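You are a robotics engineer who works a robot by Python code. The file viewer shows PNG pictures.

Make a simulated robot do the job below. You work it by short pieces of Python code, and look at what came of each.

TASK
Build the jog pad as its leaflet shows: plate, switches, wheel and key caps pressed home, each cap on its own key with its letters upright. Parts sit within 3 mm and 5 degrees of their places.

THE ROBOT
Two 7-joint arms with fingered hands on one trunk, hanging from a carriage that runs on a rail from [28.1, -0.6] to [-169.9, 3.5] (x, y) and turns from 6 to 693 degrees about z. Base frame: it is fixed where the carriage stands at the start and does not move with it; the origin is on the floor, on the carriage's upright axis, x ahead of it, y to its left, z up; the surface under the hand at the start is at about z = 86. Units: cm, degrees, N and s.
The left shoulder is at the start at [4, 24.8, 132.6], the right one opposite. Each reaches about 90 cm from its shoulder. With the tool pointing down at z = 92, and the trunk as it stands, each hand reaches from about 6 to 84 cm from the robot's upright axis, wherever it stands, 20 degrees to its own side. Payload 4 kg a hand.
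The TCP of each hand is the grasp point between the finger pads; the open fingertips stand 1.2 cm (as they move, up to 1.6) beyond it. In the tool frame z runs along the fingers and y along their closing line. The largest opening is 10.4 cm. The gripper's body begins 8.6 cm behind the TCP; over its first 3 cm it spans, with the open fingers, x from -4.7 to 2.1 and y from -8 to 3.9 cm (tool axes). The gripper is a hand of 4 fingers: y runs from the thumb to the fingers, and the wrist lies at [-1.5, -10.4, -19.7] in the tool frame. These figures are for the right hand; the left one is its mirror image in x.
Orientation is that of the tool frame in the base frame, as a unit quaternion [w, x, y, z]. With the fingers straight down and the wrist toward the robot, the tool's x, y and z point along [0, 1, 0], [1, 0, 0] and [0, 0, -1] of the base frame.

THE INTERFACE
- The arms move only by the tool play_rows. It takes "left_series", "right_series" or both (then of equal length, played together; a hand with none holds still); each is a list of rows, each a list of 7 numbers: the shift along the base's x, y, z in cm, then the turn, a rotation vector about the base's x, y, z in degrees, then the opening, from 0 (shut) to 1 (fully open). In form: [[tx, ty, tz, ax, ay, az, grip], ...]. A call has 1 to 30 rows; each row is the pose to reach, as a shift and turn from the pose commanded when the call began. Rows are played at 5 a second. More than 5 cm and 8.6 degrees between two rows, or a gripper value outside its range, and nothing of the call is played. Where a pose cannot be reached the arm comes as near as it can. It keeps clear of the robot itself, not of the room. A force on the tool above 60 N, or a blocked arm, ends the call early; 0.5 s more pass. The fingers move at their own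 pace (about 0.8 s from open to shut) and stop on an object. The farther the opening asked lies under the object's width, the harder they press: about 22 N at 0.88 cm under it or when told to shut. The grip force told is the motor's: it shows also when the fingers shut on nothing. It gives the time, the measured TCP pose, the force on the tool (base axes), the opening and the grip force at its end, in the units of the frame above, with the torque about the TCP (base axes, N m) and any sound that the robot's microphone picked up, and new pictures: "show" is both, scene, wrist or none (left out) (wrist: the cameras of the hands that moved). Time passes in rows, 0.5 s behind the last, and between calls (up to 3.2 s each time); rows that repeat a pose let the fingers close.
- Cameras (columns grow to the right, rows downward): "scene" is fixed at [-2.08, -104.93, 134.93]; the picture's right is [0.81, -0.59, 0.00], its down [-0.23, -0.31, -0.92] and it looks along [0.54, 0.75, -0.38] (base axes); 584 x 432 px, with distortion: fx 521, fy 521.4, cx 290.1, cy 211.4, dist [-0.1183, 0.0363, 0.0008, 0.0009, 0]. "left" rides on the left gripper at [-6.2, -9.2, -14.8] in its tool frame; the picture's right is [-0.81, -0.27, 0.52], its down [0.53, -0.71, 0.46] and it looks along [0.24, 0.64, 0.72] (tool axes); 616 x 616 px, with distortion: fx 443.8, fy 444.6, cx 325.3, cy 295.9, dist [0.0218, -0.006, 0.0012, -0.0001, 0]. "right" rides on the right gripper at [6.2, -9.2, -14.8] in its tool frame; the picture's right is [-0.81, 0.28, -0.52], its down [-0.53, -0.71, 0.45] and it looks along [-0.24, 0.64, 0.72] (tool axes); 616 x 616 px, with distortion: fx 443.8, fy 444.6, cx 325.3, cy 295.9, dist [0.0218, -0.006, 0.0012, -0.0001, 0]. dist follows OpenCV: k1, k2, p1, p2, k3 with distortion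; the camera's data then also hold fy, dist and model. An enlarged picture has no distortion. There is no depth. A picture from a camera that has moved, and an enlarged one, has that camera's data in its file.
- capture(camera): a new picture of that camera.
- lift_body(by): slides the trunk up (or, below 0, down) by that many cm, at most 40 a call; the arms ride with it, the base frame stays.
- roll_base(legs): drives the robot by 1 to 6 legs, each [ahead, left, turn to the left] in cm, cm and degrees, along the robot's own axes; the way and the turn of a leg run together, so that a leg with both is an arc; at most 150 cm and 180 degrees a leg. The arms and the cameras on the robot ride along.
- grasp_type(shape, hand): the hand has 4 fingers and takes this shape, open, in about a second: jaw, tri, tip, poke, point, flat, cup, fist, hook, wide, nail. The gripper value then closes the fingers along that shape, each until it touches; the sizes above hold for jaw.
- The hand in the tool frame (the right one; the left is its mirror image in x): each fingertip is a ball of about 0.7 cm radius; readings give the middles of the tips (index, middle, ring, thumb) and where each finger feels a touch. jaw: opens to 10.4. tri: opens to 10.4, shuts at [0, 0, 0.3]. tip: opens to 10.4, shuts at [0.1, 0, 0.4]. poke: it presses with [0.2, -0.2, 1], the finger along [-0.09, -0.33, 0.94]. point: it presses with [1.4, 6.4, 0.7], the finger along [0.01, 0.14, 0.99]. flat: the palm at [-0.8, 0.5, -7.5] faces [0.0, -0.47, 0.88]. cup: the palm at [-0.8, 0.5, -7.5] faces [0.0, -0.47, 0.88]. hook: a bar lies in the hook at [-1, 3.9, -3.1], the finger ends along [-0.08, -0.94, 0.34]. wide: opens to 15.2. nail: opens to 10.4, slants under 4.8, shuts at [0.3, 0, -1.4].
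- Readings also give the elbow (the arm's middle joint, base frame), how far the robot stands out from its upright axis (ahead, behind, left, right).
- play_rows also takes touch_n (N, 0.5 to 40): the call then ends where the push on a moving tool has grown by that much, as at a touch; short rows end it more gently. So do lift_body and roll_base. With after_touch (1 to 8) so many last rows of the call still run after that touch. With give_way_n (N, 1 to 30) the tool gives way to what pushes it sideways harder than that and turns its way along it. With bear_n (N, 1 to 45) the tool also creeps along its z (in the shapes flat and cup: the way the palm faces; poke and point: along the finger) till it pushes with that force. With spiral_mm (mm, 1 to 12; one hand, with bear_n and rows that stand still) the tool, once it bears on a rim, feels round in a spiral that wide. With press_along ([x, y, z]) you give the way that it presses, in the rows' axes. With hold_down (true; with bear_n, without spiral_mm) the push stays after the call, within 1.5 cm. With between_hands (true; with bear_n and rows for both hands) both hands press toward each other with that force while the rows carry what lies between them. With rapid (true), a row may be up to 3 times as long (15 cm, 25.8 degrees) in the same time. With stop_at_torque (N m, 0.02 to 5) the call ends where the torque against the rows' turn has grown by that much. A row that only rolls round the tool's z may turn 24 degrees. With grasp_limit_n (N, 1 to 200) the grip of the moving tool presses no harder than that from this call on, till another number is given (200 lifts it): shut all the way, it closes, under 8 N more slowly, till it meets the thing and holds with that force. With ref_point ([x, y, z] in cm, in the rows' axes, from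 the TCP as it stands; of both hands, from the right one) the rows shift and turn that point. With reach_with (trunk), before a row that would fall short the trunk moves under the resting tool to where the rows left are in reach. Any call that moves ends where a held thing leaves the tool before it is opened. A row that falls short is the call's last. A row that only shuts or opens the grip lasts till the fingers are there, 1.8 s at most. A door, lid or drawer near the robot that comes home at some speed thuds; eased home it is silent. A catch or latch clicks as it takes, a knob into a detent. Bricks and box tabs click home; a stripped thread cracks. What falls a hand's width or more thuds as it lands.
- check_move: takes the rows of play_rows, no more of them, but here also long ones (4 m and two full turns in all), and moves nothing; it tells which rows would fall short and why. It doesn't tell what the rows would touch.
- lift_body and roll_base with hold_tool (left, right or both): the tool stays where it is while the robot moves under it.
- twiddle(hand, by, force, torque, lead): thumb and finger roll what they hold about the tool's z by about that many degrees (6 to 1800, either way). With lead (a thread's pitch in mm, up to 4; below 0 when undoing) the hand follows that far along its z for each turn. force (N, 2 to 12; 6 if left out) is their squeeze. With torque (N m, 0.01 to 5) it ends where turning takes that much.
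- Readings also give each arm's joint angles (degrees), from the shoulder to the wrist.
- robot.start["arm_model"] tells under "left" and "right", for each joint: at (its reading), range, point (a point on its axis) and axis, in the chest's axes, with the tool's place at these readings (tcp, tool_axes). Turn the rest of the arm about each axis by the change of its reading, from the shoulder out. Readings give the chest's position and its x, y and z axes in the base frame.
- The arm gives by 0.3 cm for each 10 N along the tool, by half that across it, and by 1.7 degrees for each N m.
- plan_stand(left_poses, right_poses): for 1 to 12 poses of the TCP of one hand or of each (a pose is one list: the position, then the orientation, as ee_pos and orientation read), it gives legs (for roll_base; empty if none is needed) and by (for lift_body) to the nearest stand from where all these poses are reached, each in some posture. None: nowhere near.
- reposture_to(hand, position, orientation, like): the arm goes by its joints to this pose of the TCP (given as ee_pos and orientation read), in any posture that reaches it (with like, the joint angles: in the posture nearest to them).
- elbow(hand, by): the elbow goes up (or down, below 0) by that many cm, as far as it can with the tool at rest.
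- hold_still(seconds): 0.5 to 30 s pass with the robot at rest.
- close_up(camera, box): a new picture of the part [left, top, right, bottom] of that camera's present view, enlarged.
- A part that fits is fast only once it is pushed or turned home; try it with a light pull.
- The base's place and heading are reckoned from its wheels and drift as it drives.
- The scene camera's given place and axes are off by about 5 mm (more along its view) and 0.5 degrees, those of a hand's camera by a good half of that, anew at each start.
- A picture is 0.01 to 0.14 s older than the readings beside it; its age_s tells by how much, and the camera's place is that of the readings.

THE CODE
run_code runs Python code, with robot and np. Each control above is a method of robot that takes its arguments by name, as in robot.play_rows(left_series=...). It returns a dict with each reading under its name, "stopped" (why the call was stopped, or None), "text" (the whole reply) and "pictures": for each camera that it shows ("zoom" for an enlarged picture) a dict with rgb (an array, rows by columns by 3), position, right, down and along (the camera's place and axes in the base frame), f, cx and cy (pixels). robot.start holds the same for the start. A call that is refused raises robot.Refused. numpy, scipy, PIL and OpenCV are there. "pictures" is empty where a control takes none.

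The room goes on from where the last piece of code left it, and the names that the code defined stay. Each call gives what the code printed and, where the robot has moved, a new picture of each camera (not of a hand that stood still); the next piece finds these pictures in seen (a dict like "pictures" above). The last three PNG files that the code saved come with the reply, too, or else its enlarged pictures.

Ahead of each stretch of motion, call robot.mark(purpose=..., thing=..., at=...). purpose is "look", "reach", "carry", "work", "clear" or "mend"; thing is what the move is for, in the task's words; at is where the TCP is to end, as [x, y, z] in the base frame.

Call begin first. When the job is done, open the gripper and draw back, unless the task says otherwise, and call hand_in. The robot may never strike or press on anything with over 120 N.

Request:
begin()

```text
The code runs in /workdir/runs/start0.
time: 0.0
left_ee_pos: [38.92, -1.46, 109.07]
left_orientation: [0.0, 0.707, 0.707, -0.001]
left_contact_force: [-0.8, -0.3, -0.2]
left_moment: [0.0, 0.03, 0.02]
left_width: 10.37
left_gripper_force: 0.0
left_shape: jaw
left_fingertips: [[-0.54, 5.79, 0.32], [1.11, 5.93, 0.43], [2.78, 5.97, 0.02], [0.05, -5.91, 0.22]]
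left_joint angles: [13.2, -8.5, -45.1, 128.7, -24.8, -114.7, 30.1]
left_elbow: [13.36, 17.93, 102.27]
right_ee_pos: [40.09, -34.5, 115.93]
right_orientation: [-0.001, 0.706, 0.708, 0.001]
right_contact_force: [0.3, 0.0, -0.4]
right_moment: [-0.01, -0.01, -0.02]
right_width: 10.38
right_gripper_force: 0.1
right_shape: jaw
right_fingertips: [[0.64, 5.83, 0.33], [-1.06, 5.89, 0.4], [-2.8, 5.96, 0.01], [-0.03, -5.87, 0.24]]
right_joint angles: [14.8, 126.5, -20.7, 141.5, 76.2, -35.4, 59.1]
right_elbow: [2.16, -51.42, 151.33]
trunk travel left (down, up): [-44.8, 31.5]
robot x, y, heading: [-0.07, -0.11, 0.1]
stands out: [47.7, 9.4, 31.2, 59.8]
chest position: [-0.08, -0.05, 132.66]
chest axes: [[1.0, 0.0, 0.0], [0.0, 1.0, 0.0], [0.0, 0.0, 1.0]]
at 0 s; pictures: scene, right, left
```

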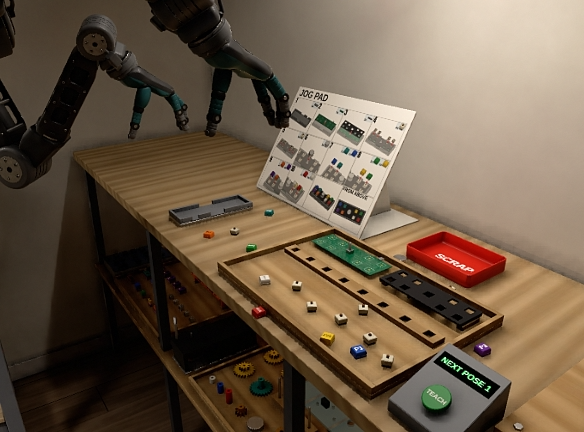

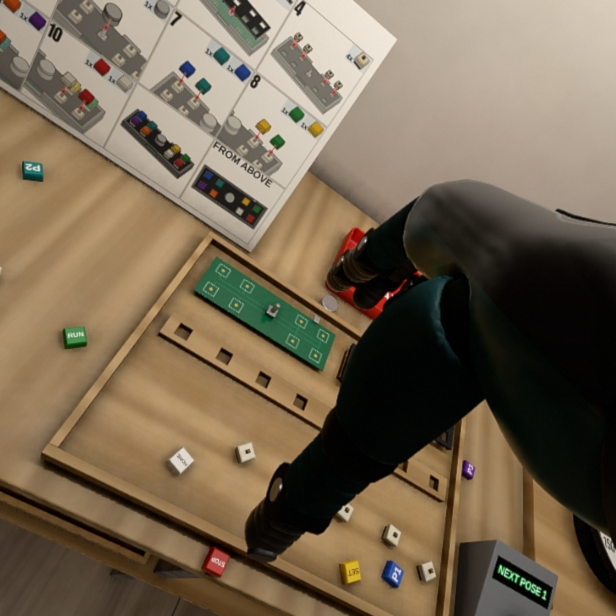

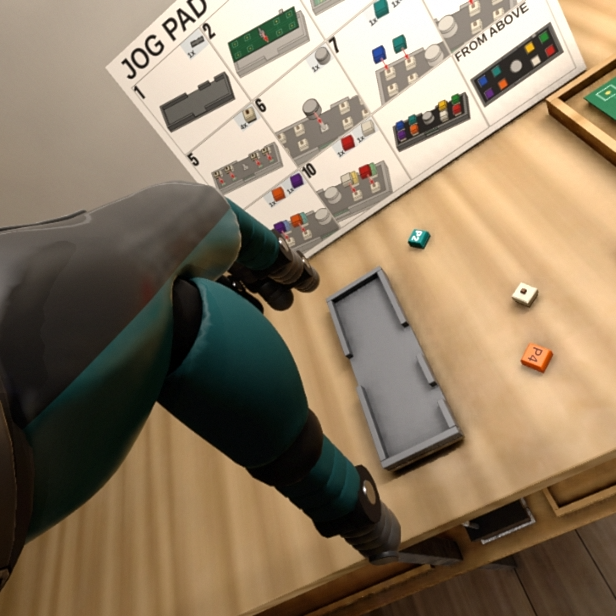

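```python
import numpy as np, cv2
from PIL import Image
print(robot.start.keys())
for k,v in robot.start['pictures'].items():
    print(k,{a:(b if a!='rgb' else b.shape) for a,b in v.items()})
print(robot.start['arm_model'])
def sv(img,name): Image.fromarray(img).save(name)
r=robot.close_up(camera='scene',box=[250,80,420,240]); print(r['text']); 
sv(r['pictures']['zoom']['rgb'],'a.png')
r=robot.close_up(camera='left',box=[100,0,360,260]); print(r['text']); 
sv(r['pictures']['zoom']['rgb'],'b.png')
r=robot.close_up(camera='left',box=[340,0,600,260]); print(r['text']); 
sv(r['pictures']['zoom']['rgb'],'c.png')
```

```text
dict_keys(['stopped', 'text', 'time', 'left_ee_pos', 'left_orientation', 'left_contact_force', 'left_moment', 'left_width', 'left_gripper_force', 'left_shape', 'left_fingertips', 'left_joint angles', 'left_elbow', 'right_ee_pos', 'right_orientation', 'right_contact_force', 'right_moment', 'right_width', 'right_gripper_force', 'right_shape', 'right_fingertips', 'right_joint angles', 'right_elbow', 'trunk travel left (down, up)', 'robot x, y, heading', 'stands out', 'chest position', 'chest axes', 'pictures', 'arm_model'])
scene {'position': array([  -2.08, -104.93,  134.93]), 'right': array([ 0.8108, -0.5854,  0.    ]), 'down': array([-0.2253, -0.3121, -0.923 ]), 'along': array([ 0.5403,  0.7483, -0.3849]), 'f': 521.0, 'cx': 290.1, 'cy': 211.4, 'fy': 521.4, 'dist': array([-0.1183,  0.0363,  0.0008,  0.0009,  0.    ]), 'model': 'radial', 'age_s': 0.112, 'rgb': (432, 584, 3)}
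right {'position': array([ 30.94, -28.6 , 130.83]), 'right': array([ 0.2758, -0.8108,  0.5161]), 'down': array([-0.7125, -0.5329, -0.4564]), 'along': array([ 0.6451, -0.2418, -0.7248]), 'f': 443.8, 'cx': 325.3, 'cy': 295.9, 'fy': 444.6, 'dist': array([ 0.0218, -0.006 ,  0.0012, -0.0001,  0.    ]), 'model': 'radial', 'age_s': 0.019, 'rgb': (616, 616, 3)}
left {'position': array([ 29.46,  -7.48, 123.8 ]), 'right': array([-0.2733, -0.8107, -0.5178]), 'down': array([-0.7139,  0.5318, -0.4558]), 'along': array([ 0.6447,  0.245 , -0.724 ]), 'f': 443.8, 'cx': 325.3, 'cy': 295.9, 'fy': 444.6, 'dist': array([ 0.0218, -0.006 ,  0.0012, -0.0001,  0.    ]), 'model': 'radial', 'age_s': 0.017, 'rgb': (616, 616, 3)}
{'left': {'at': [13.24, -8.46, -45.12, 128.66, -24.77, -114.71, 30.09], 'range': [[-66.0, 170.0], [-23.0, 147.0], [-147.0, 147.0], [2.0, 144.0], [-164.0, 164.0], [-115.0, 115.0], [-172.0, 172.0]], 'point': [[4.0, 17.65, 0.0], [4.0, 24.83, 0.0], [6.2, 23.4, -9.37], [13.39, 17.9, -30.43], [19.44, 11.08, -23.16], [28.43, 0.19, -3.88], [31.74, 0.19, -8.27]], 'axis': [[0.0, -1.0, 0.0], [0.9734, 0.0, 0.229], [-0.2265, 0.1471, 0.9628], [-0.7136, -0.6979, -0.0612], [-0.3762, 0.4555, -0.8068], [-0.4003, -0.8653, -0.3018], [-0.6018, -0.0002, 0.7986]], 'slides': [False, False, False, False, False, False, False], 'tcp': [38.88, -1.31, -23.6], 'tool_axes': [[-0.0002, 1.0, 0.0001], [1.0, 0.0002, 0.0], [0.0, 0.0001, -1.0]]}, 'right': {'at': [14.81, 126.54, -20.67, 141.48, 76.24, -35.36, 59.11], 'range': [[-66.0, 170.0], [-23.0, 147.0], [-147.0, 147.0], [2.0, 144.0], [-164.0, 164.0], [-115.0, 115.0], [-172.0, 172.0]], 'point': [[4.0, -17.65, 0.0], [4.0, -24.83, 0.0], [2.52, -32.65, 5.6], [2.07, -51.54, 18.57], [12.31, -47.99, 14.28], [29.7, -36.09, 2.99], [33.01, -36.09, -1.4]], 'axis': [[0.0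, -1.0, 0.0], [-0.9668, 0.0, -0.2556], [-0.1522, -0.8034, 0.5756], [0.1491, 0.5571, 0.817], [0.7276, 0.4977, -0.4722], [0.6859, -0.5132, 0.5159], [0.6017, 0.0012, -0.7987]], 'slides': [False, False, False, False, False, False, False], 'tcp': [40.14, -34.57, -16.73], 'tool_axes': [[-0.0008, 1.0, 0.0009], [1.0, 0.0008, -0.0002], [-0.0002, 0.0009, -1.0]]}}
2.69 times; it has an f, cx and cy of its own
2.38 times; it has an f, cx and cy of its own
2.39 times; it has an f, cx and cy of its own
at 0 s; pictures: a.png, b.png, c.png
```

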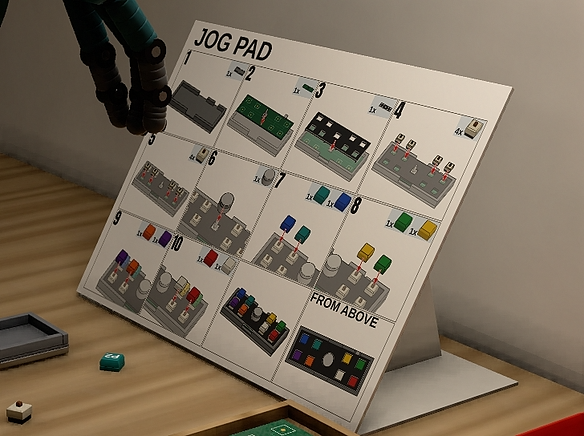

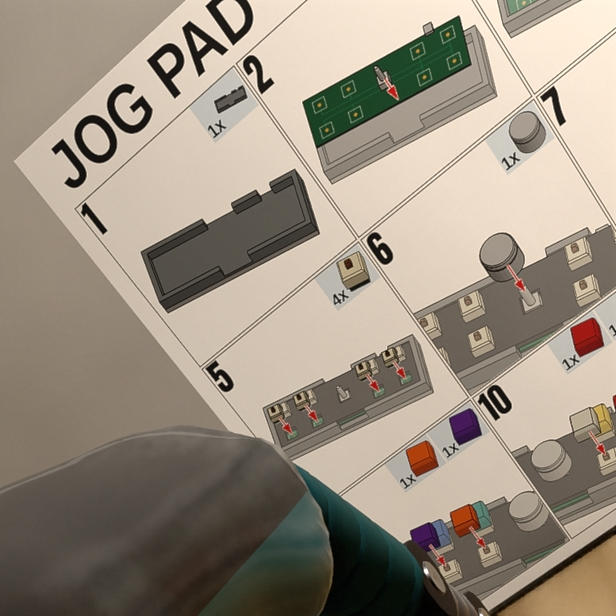

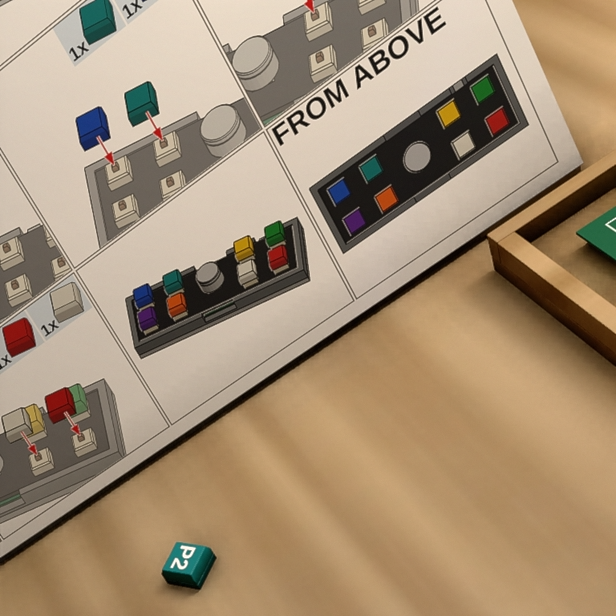

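```python
def cu(cam,box,name):
    r=robot.close_up(camera=cam,box=list(box)); p=r['pictures']['zoom']; sv(p['rgb'],name); return p
cu('left',[140,30,260,150],'a.png')
cu('left',[210,0,320,110],'b.png')
cu('left',[455,10,575,130],'c.png')
```

```text
at 0 s; pictures: a.png, b.png, c.png
```

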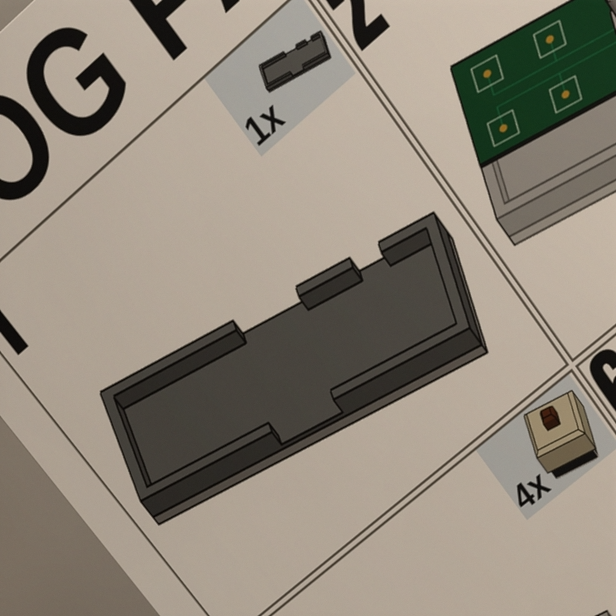

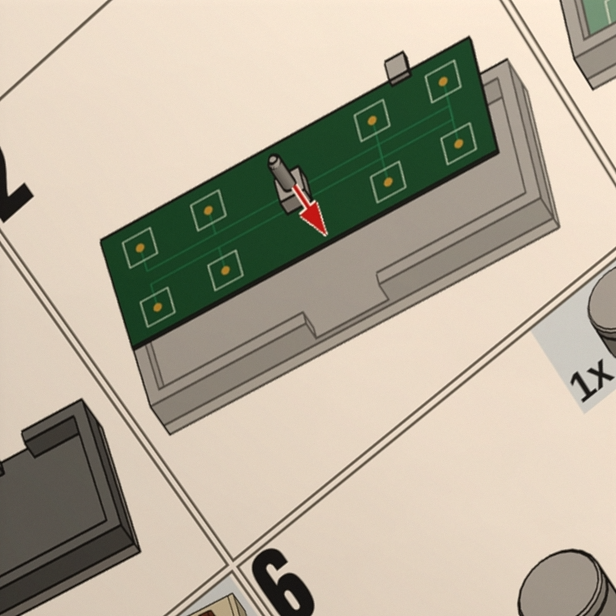

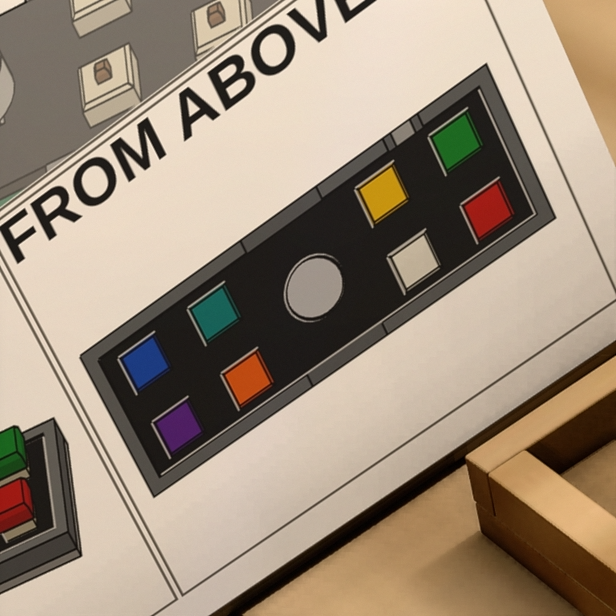

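```python
cu('scene',[290,90,380,157],'a.png')
cu('scene',[330,100,420,167],'b.png')
cu('right',[180,0,400,220],'c.png')
```

```text
at 0 s; pictures: a.png, b.png, c.png
```

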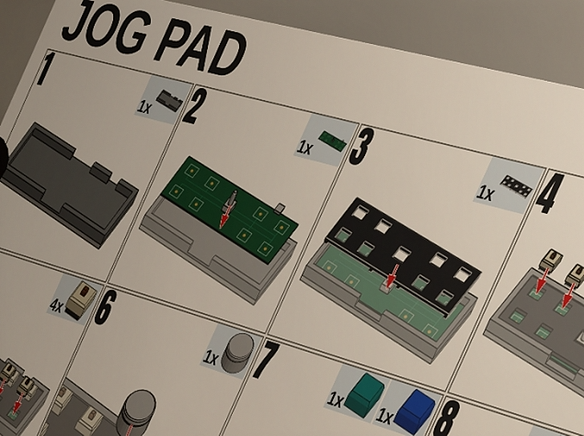

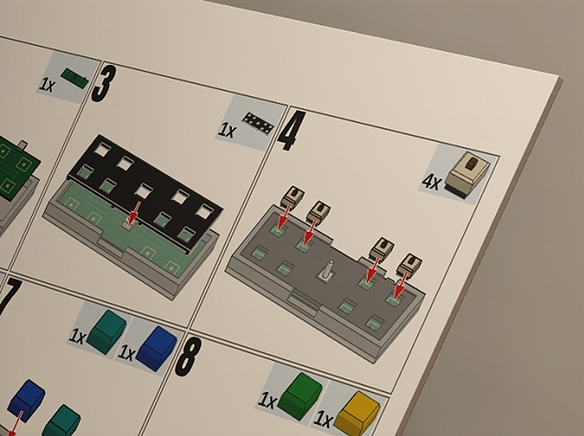

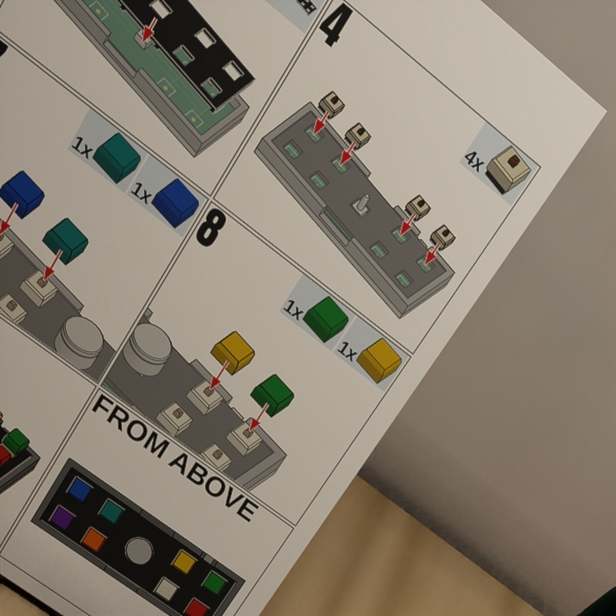

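```python
cu('scene',[160,180,290,276],'a.png')
cu('scene',[300,220,510,375],'b.png')
cu('scene',[235,260,415,393],'c.png')
```

```text
at 0 s; pictures: a.png, b.png, c.png
```

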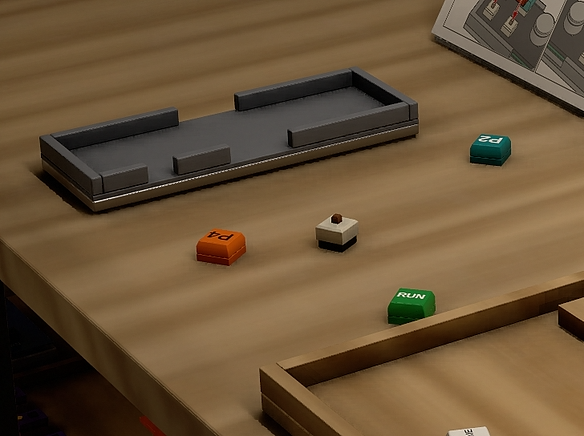

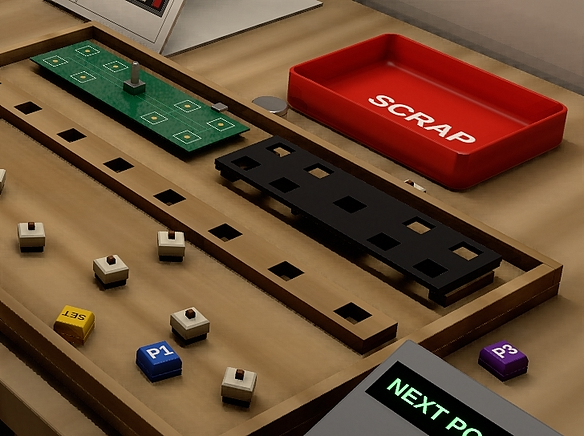

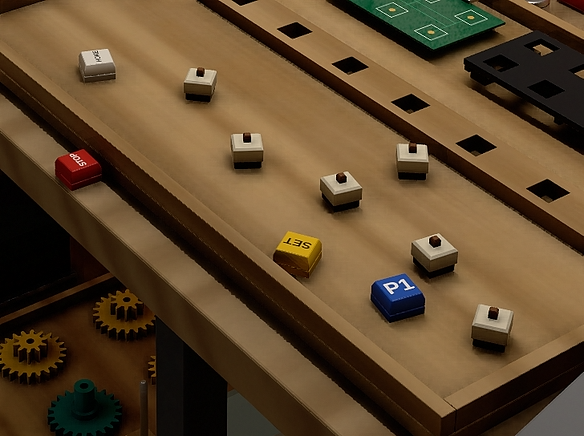

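```python
cu('scene',[370,230,470,304],'a.png')
cu('scene',[470,330,584,432],'b.png')
cu('right',[270,240,390,360],'c.png')
```

```text
at 0 s; pictures: a.png, b.png, c.png
```

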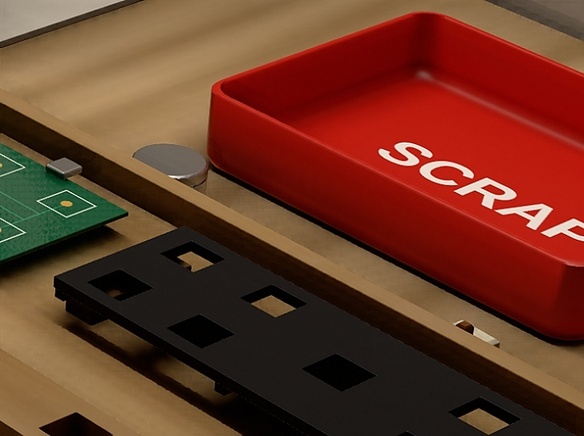

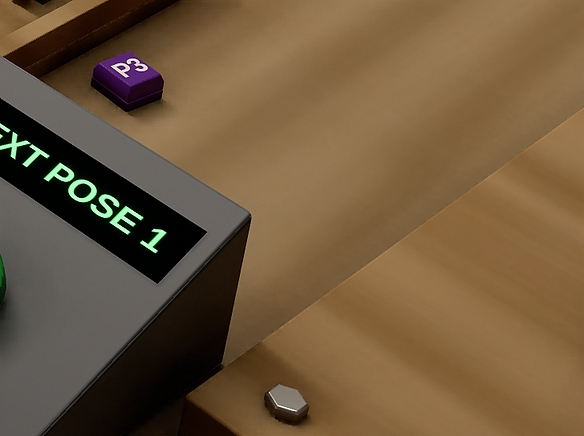

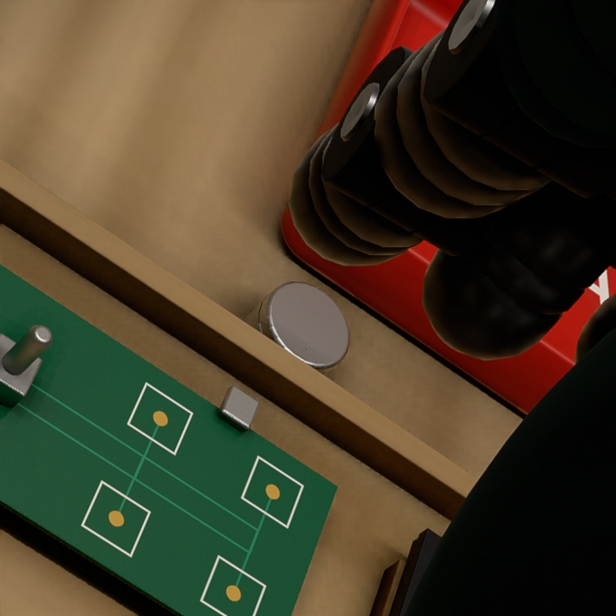

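```python
cu('left',[290,260,510,480],'a.png')
cu('right',[185,235,355,405],'b.png')
cu('right',[320,440,500,616],'c.png')
```

```text
at 0 s; pictures: a.png, b.png, c.png
```

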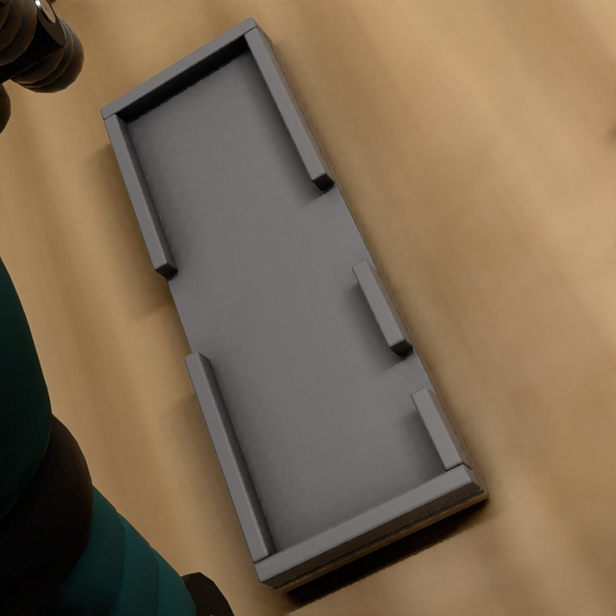

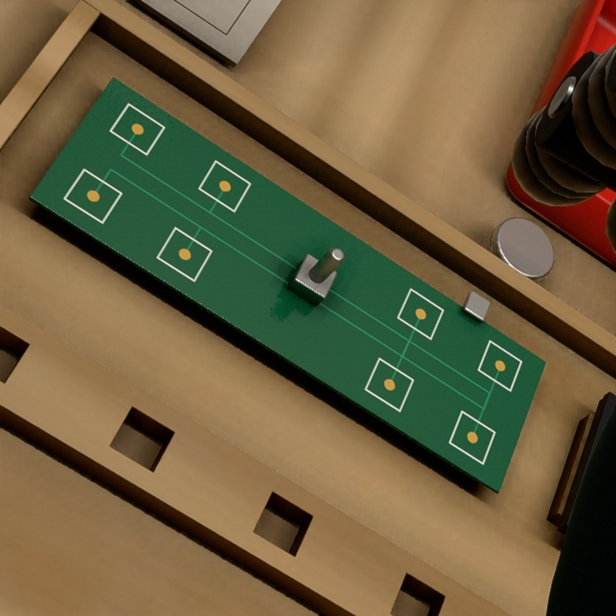

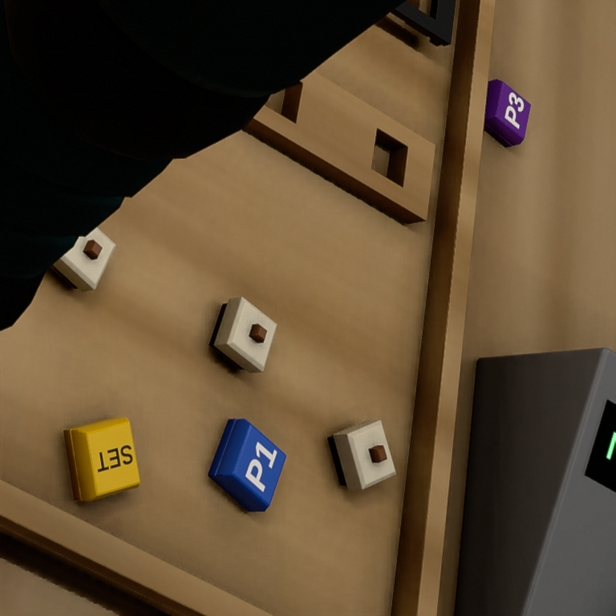

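```python
from scipy.spatial.transform import Rotation as Rot
from scipy.optimize import least_squares
np.set_printoptions(precision=3,suppress=True,linewidth=160)
def Kd(p):
    K=np.array([[p['f'],0,p['cx']],[0,p.get('fy',p['f']),p['cy']],[0,0,1.]])
    d=np.array(p['dist'],float) if p.get('dist') is not None else np.zeros(5)
    return K,d
def Rc(p):
    M=np.array([p['right'],p['down'],p['along']],float)
    U,_,V=np.linalg.svd(M); return U@V
def ray(p,uv):
    K,d=Kd(p); uv=np.array(uv,float).reshape(-1,1,2)
    n=cv2.undistortPoints(uv,K,d).reshape(-1,2)
    v=np.c_[n,np.ones(len(n))]@Rc(p)
    return v/np.linalg.norm(v,axis=1,keepdims=True)
def onz(p,uv,z):
    v=ray(p,uv); o=np.array(p['position'],float)
    return (o+v*((z-o[2])/v[:,2:3])).squeeze()
def proj(p,X):
    K,d=Kd(p); X=np.array(X,float).reshape(-1,3)
    Xc=(X-p['position'])@Rc(p).T
    x=Xc[:,0]/Xc[:,2]; y=Xc[:,1]/Xc[:,2]; r2=x*x+y*y
    g=1+d[0]*r2+d[1]*r2*r2+d[4]*r2**3
    xd=x*g+2*d[2]*x*y+d[3]*(r2+2*x*x); yd=y*g+d[2]*(r2+2*y*y)+2*d[3]*x*y
    return np.c_[K[0,0]*xd+K[0,2],K[1,1]*yd+K[1,2]].squeeze()
def tri(obs):
    A=np.zeros((3,3));b=np.zeros(3)
    for p,uv in obs:
        v=ray(p,uv)[0];M=np.eye(3)-np.outer(v,v);A+=M;b+=M@p['position']
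    X=np.linalg.solve(A,b)
    return X,[float(np.round(np.linalg.norm(np.cross(ray(p,uv)[0],X-p['position'])),3)) for p,uv in obs]
def topdown(p,c,half,z,ppc=None,grid=1.0,name=None,N=900):
    # picture up = +x, picture left = +y
    if ppc is None: ppc=N/(2*half)
    n=int(2*half*ppc)
    jj,ii=np.meshgrid(np.arange(n),np.arange(n))
    X=c[0]+half-(ii+.5)/ppc; Y=c[1]+half-(jj+.5)/ppc
    uv=proj(p,np.c_[X.ravel(),Y.ravel(),np.full(n*n,z)]).reshape(n,n,2).astype(np.float32)
    im=cv2.remap(np.ascontiguousarray(p['rgb']),uv[...,0],uv[...,1],cv2.INTER_CUBIC)
    if grid:
        for x in np.arange(np.ceil((c[0]-half)/grid)*grid,c[0]+half,grid):
            i=int((c[0]+half-x)*ppc); ov=im.copy(); cv2.line(ov,(0,i),(n,i),(0,255,255),1); im=cv2.addWeighted(ov,.3,im,.7,0); cv2.putText(im,'%g'%round(x,2),(2,i-2),0,.4,(255,255,0),1)
        for y in np.arange(np.ceil((c[1]-half)/grid)*grid,c[1]+half,grid):
            j=int((c[1]+half-y)*ppc); ov=im.copy(); cv2.line(ov,(j,0),(j,n),(0,255,255),1); im=cv2.addWeighted(ov,.3,im,.7,0); cv2.putText(im,'%g'%round(y,2),(j+2,12),0,.4,(255,255,0),1)
    if name: sv(im,name)
    return im
P0=robot.start['pictures']
topdown(P0['scene'],(48,-35),45,86,grid=5,name='a.png')
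topdown(P0['right'],(48,-35),45,86,grid=5,name='b.png')
topdown(P0['left'],(48,-15),35,86,grid=5,name='c.png')
```

```text
at 0 s; pictures: a.png, b.png, c.png
```

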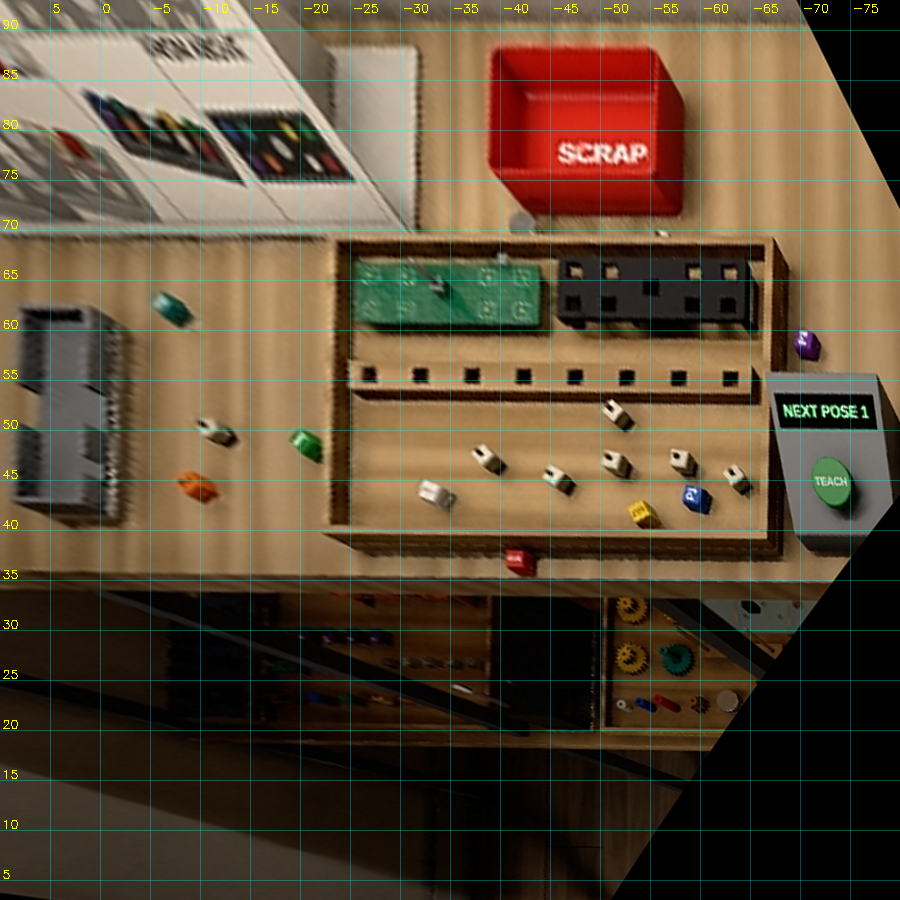

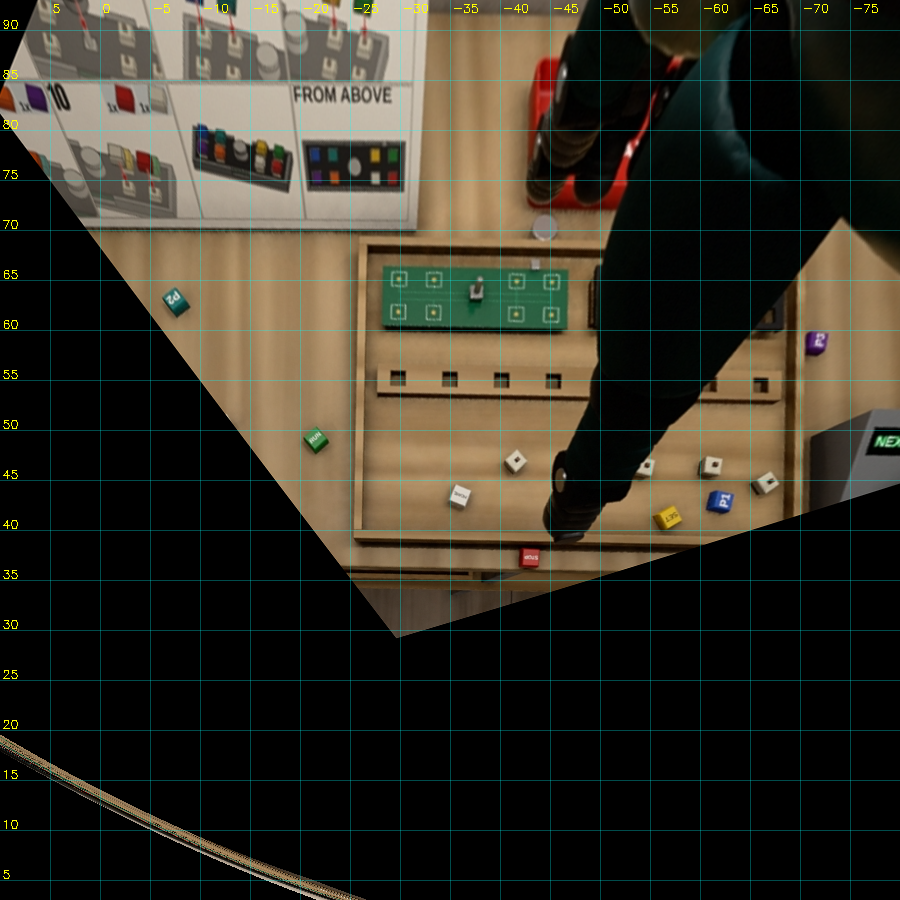

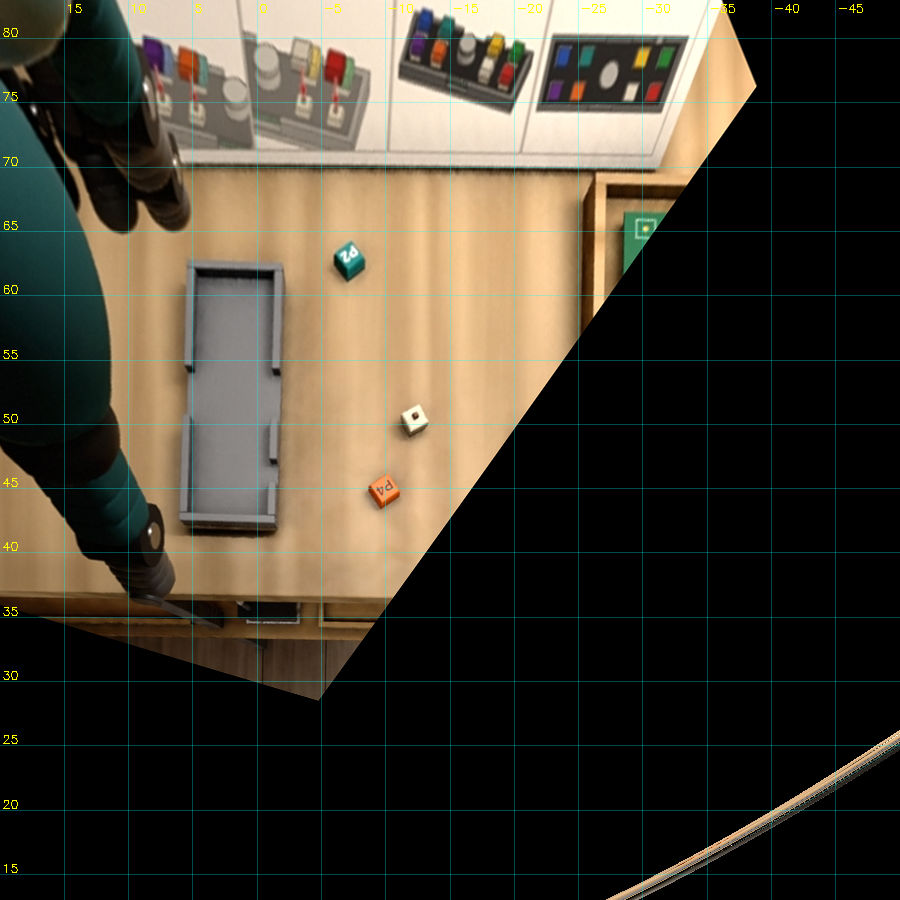

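```python
import pickle,os
def zoomat(cam,X,half,p=None):
    if p is None: p=robot.capture(camera=cam)['pictures'][cam]
    X=np.array(X,float)
    cs=np.array([X+[a*half,b*half,0] for a in(-1,1) for b in(-1,1)])
    uv=proj(p,cs); H,W=p['rgb'].shape[:2]
    l,t=uv.min(0); r,b=uv.max(0)
    cx,cy=(l+r)/2,(t+b)/2; s=max((r-l)/W,(b-t)/H)
    s=min(max(s,1/6.),1)
    l=np.clip(cx-s*W/2,0,W-s*W); t=np.clip(cy-s*H/2,0,H-s*H)
    return robot.close_up(camera=cam,box=[float(l),float(t),float(l+s*W),float(t+s*H)])['pictures']['zoom']
def pgrid(p,name,step=50,scale=1.5):
    im=cv2.resize(p['rgb'],None,fx=scale,fy=scale,interpolation=cv2.INTER_CUBIC); ov=im.copy()
    H,W=p['rgb'].shape[:2]
    for u in range(0,W,step): cv2.line(ov,(int(u*scale),0),(int(u*scale),im.shape[0]),(0,255,255),1)
    for v in range(0,H,step): cv2.line(ov,(0,int(v*scale)),(im.shape[1],int(v*scale)),(0,255,255),1)
    im=cv2.addWeighted(ov,.25,im,.75,0)
    for u in range(0,W,step): cv2.putText(im,str(u),(int(u*scale)+2,12),0,.4,(255,255,0),1)
    for v in range(0,H,step): cv2.putText(im,str(v),(2,int(v*scale)-2),0,.4,(255,255,0),1)
    sv(im,name)
Z={}
Z['case_s']=cu('scene',[160,168,260,242],'a.png')
Z['case_l']=cu('left',[290,260,510,480],'b.png')
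Z['board_s']=cu('scene',[302,218,400,290],'c.png')
Z['board_r']=robot.close_up(camera='right',box=[185,235,355,405])['pictures']['zoom']
print({k:v for k,v in Z['case_s'].items() if k!='rgb'})
```

```text
{'position': array([  -2.08, -104.93,  134.93]), 'right': array([ 0.811, -0.585,  0.   ]), 'down': array([-0.225, -0.312, -0.923]), 'along': array([ 0.54 ,  0.748, -0.385]), 'f': 3008.4, 'cx': 758.0, 'cy': 255.4, 'age_s': 0.112}
at 0 s; pictures: a.png, b.png, c.png
```

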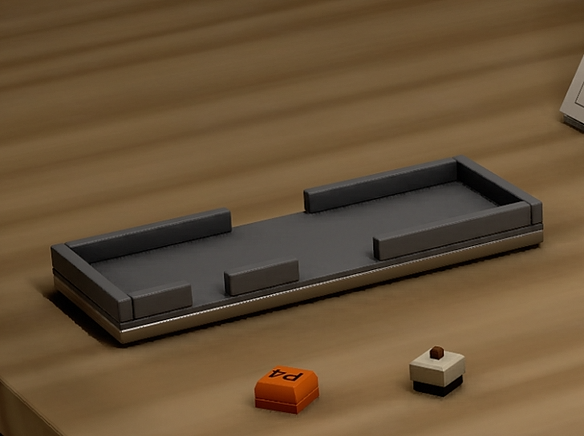

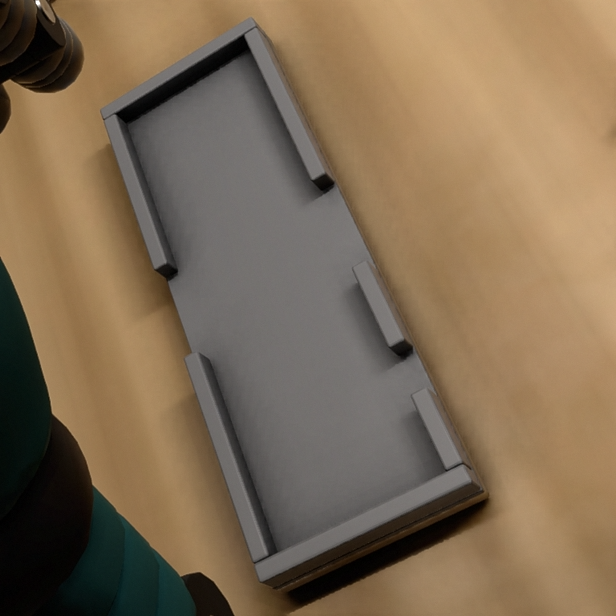

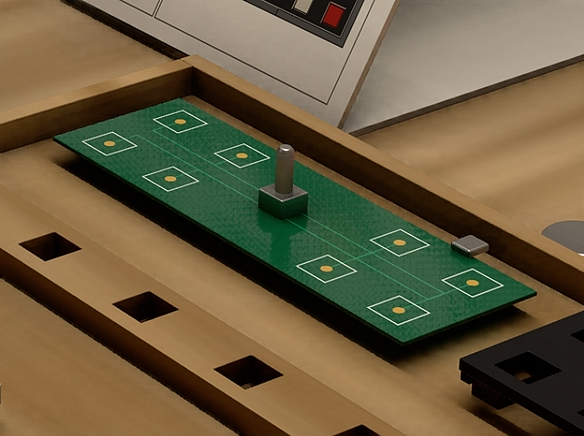

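```python
def blobs(p,fn,amin=15):
    m=fn(p['rgb'].astype(float)).astype(np.uint8)
    n,l,st,c=cv2.connectedComponentsWithStats(m)
    return np.array([c[i] for i in range(1,n) if st[i,4]>=amin]),st[1:,4][st[1:,4]>=amin]
gold=lambda a:(a[...,0]>a[...,2]+70)&(a[...,0]>110)&(a[...,1]>80)
def refine(p,uv,fn,r=12):
    u,v=int(uv[0]),int(uv[1]); a=p['rgb'][v-r:v+r+1,u-r:u+r+1].astype(float); m=fn(a)
    yy,xx=np.nonzero(m); return np.array([u-r+xx.mean(),v-r+yy.mean()])
gold=lambda a:(a[...,0]>a[...,2]+45)&(a[...,0]>a[...,1])
ps=[(180,121),(242,155),(399,242),(472,283),(109,143),(170,179),(326,268),(398,310)]
pr=[(137,129),(224,186),(420,314),(499,366),(93,196),(184,254),(389,384),(472,437)]
pads=[]
for a,b in zip(ps,pr):
    X,e=tri([(Z['board_s'],refine(Z['board_s'],a,gold)),(Z['board_r'],refine(Z['board_r'],b,gold))]); pads.append(X); print(X,e)
for a,b in [((181,97),(113,78)),((537,293),(545,361)),((402,342),(499,490)),((53,138),(31,197)),((286,147),(337,254))]:
    print('corner',*tri([(Z['board_s'],a),(Z['board_r'],b)]))
for a,b in [((51,246),(255,566)),((119,301),(478,484)),((542,203),(252,18)),((457,156),(101,110)),((304,191),(153,265)),((230,210),(186,356))]:
    print('case',*tri([(Z['case_s'],a),(Z['case_l'],b)]))
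```

```text
[ 63.444 -29.811  87.684] [0.292, 0.292]
[ 63.383 -33.185  87.701] [0.279, 0.279]
[ 63.262 -41.124  87.705] [0.247, 0.247]
[ 63.206 -44.5    87.705] [0.235, 0.235]
[ 60.268 -29.747  87.697] [0.297, 0.297]
[ 60.215 -33.123  87.702] [0.286, 0.286]
[ 60.094 -41.059  87.701] [0.259, 0.259]
[ 60.039 -44.434  87.709] [0.247, 0.247]
corner [ 64.727 -28.303  87.69 ] [0.25, 0.25]
corner [ 64.512 -46.093  87.609] [0.234, 0.234]
corner [ 58.775 -45.962  87.693] [0.279, 0.279]
corner [ 59.031 -28.194  87.648] [0.331, 0.331]
corner [ 61.745 -37.122  90.023] [0.246, 0.246]
case [42.075  5.585 87.383] [0.465, 0.465]
case [41.467 -1.696 87.507] [0.166, 0.166]
case [60.851 -2.183 87.425] [0.21, 0.21]
case [60.893  4.839 87.508] [0.341, 0.341]
case [53.423  5.161 87.395] [0.331, 0.331]
case [49.812  5.273 87.219] [0.203, 0.203]
at 0 s; pictures: none, as the robot has not moved
```

```python
Z['p4_s']=cu('scene',[190,200,287,272],'a.png')
Z['p4_l']=cu('left',[480,275,583,378],'b.png')
Z['plate_s']=cu('scene',[372,250,490,337],'c.png')
```

```text
at 0 s; pictures: a.png, b.png, c.png
```

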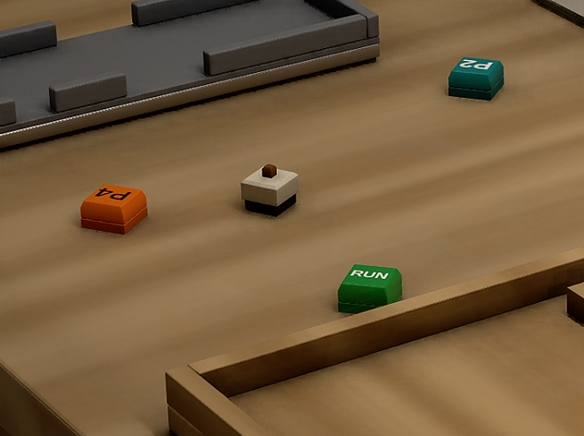

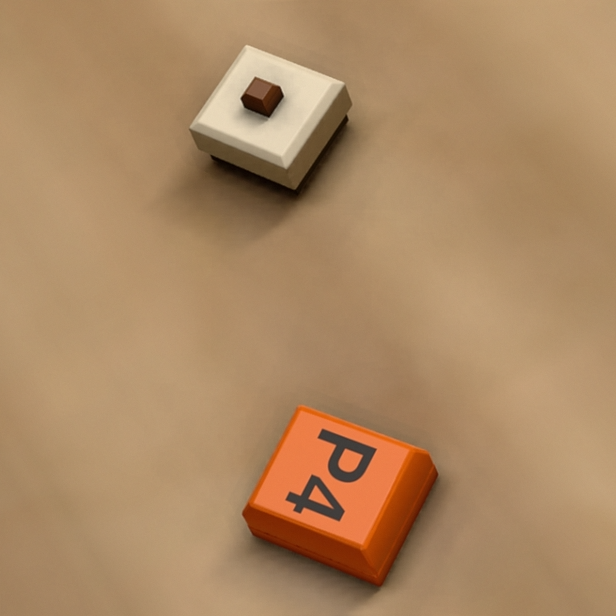

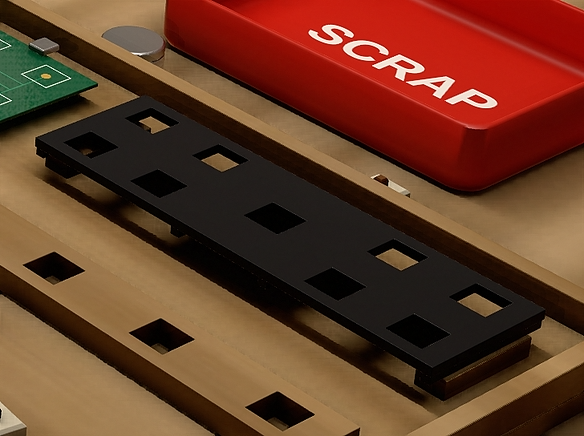

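```python
Z['home_r']=cu('right',[150,430,290,590],'a.png')
Z['run_r']=cu('right',[20,290,123,393],'b.png')
Z['p2_l']=cu('left',[368,188,471,291],'c.png')
```

```text
at 0 s; pictures: a.png, b.png, c.png
```

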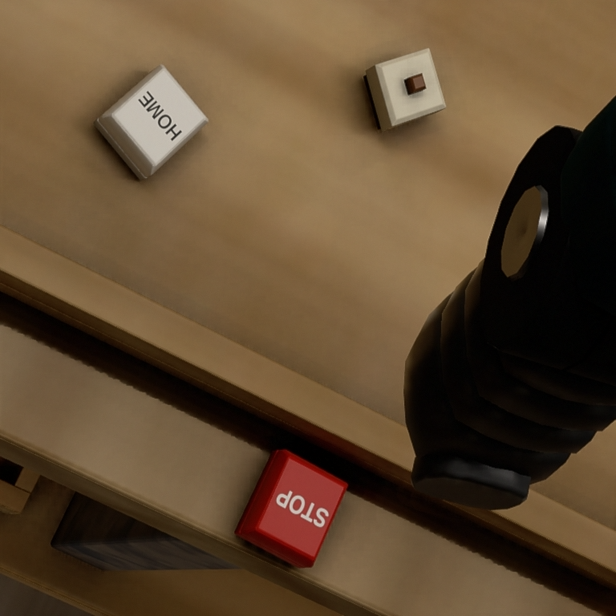

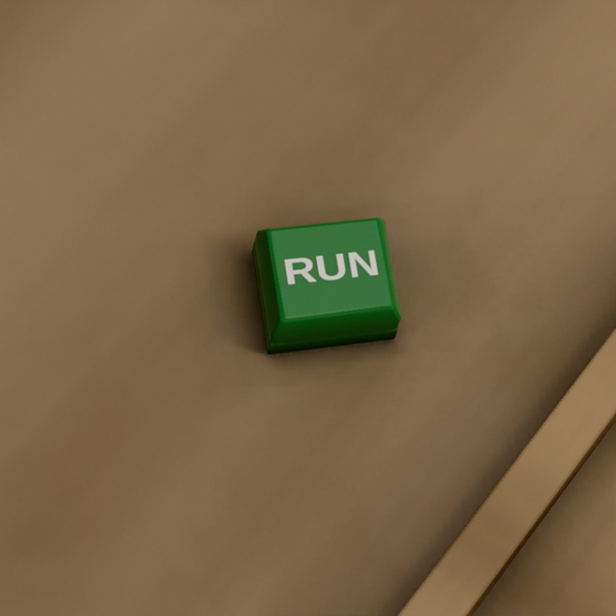

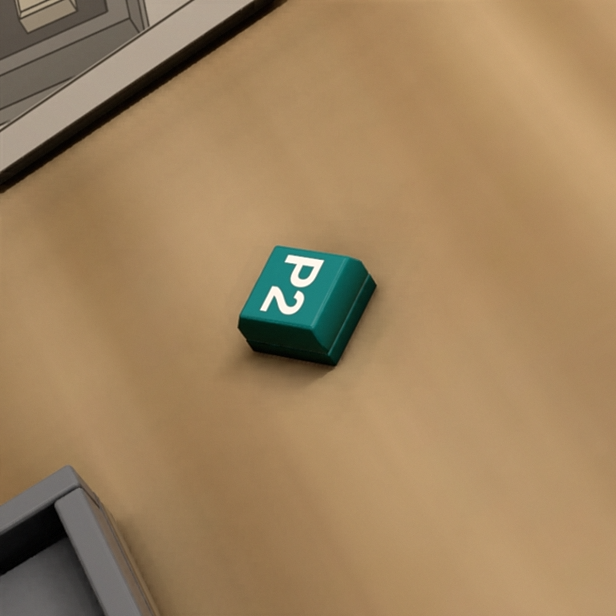

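```python
items={'P2':(62,-7.3,'left'),'P4':(44.3,-10,'left'),'S0':(49.8,-12,'left'),'RUN':(48.5,-21.5,'right'),'HOME':(43,-35.7,'right'),'STOP':(37,-42.7,'right'),'SET':(41,-55.8,'right'),'P1':(42.5,-61,'right'),'P3':(58,-71,'right'),'S1':(46.3,-41.2,'right'),'S5':(46,-60,'right'),'S6':(44.5,-65.3,'right'),'W':(69,-44,'right')}
tiles=[];ZZ={}
for k,(x,y,c) in items.items():
    z=87 if y>-25 or k in('STOP','P3') else 87.5
    p=zoomat(c,(x,y,z),2.5,P0[c]); ZZ[k]=p
    im=topdown(p,(x,y),2.5,z,N=300,grid=1); cv2.putText(im,k,(200,290),0,.8,(255,0,255),2); tiles.append(im)
while len(tiles)%4: tiles.append(np.zeros_like(tiles[0]))
sv(np.vstack([np.hstack(tiles[i:i+4]) for i in range(0,len(tiles),4)]),'a.png')
```

```text
at 0 s; pictures: a.png
```

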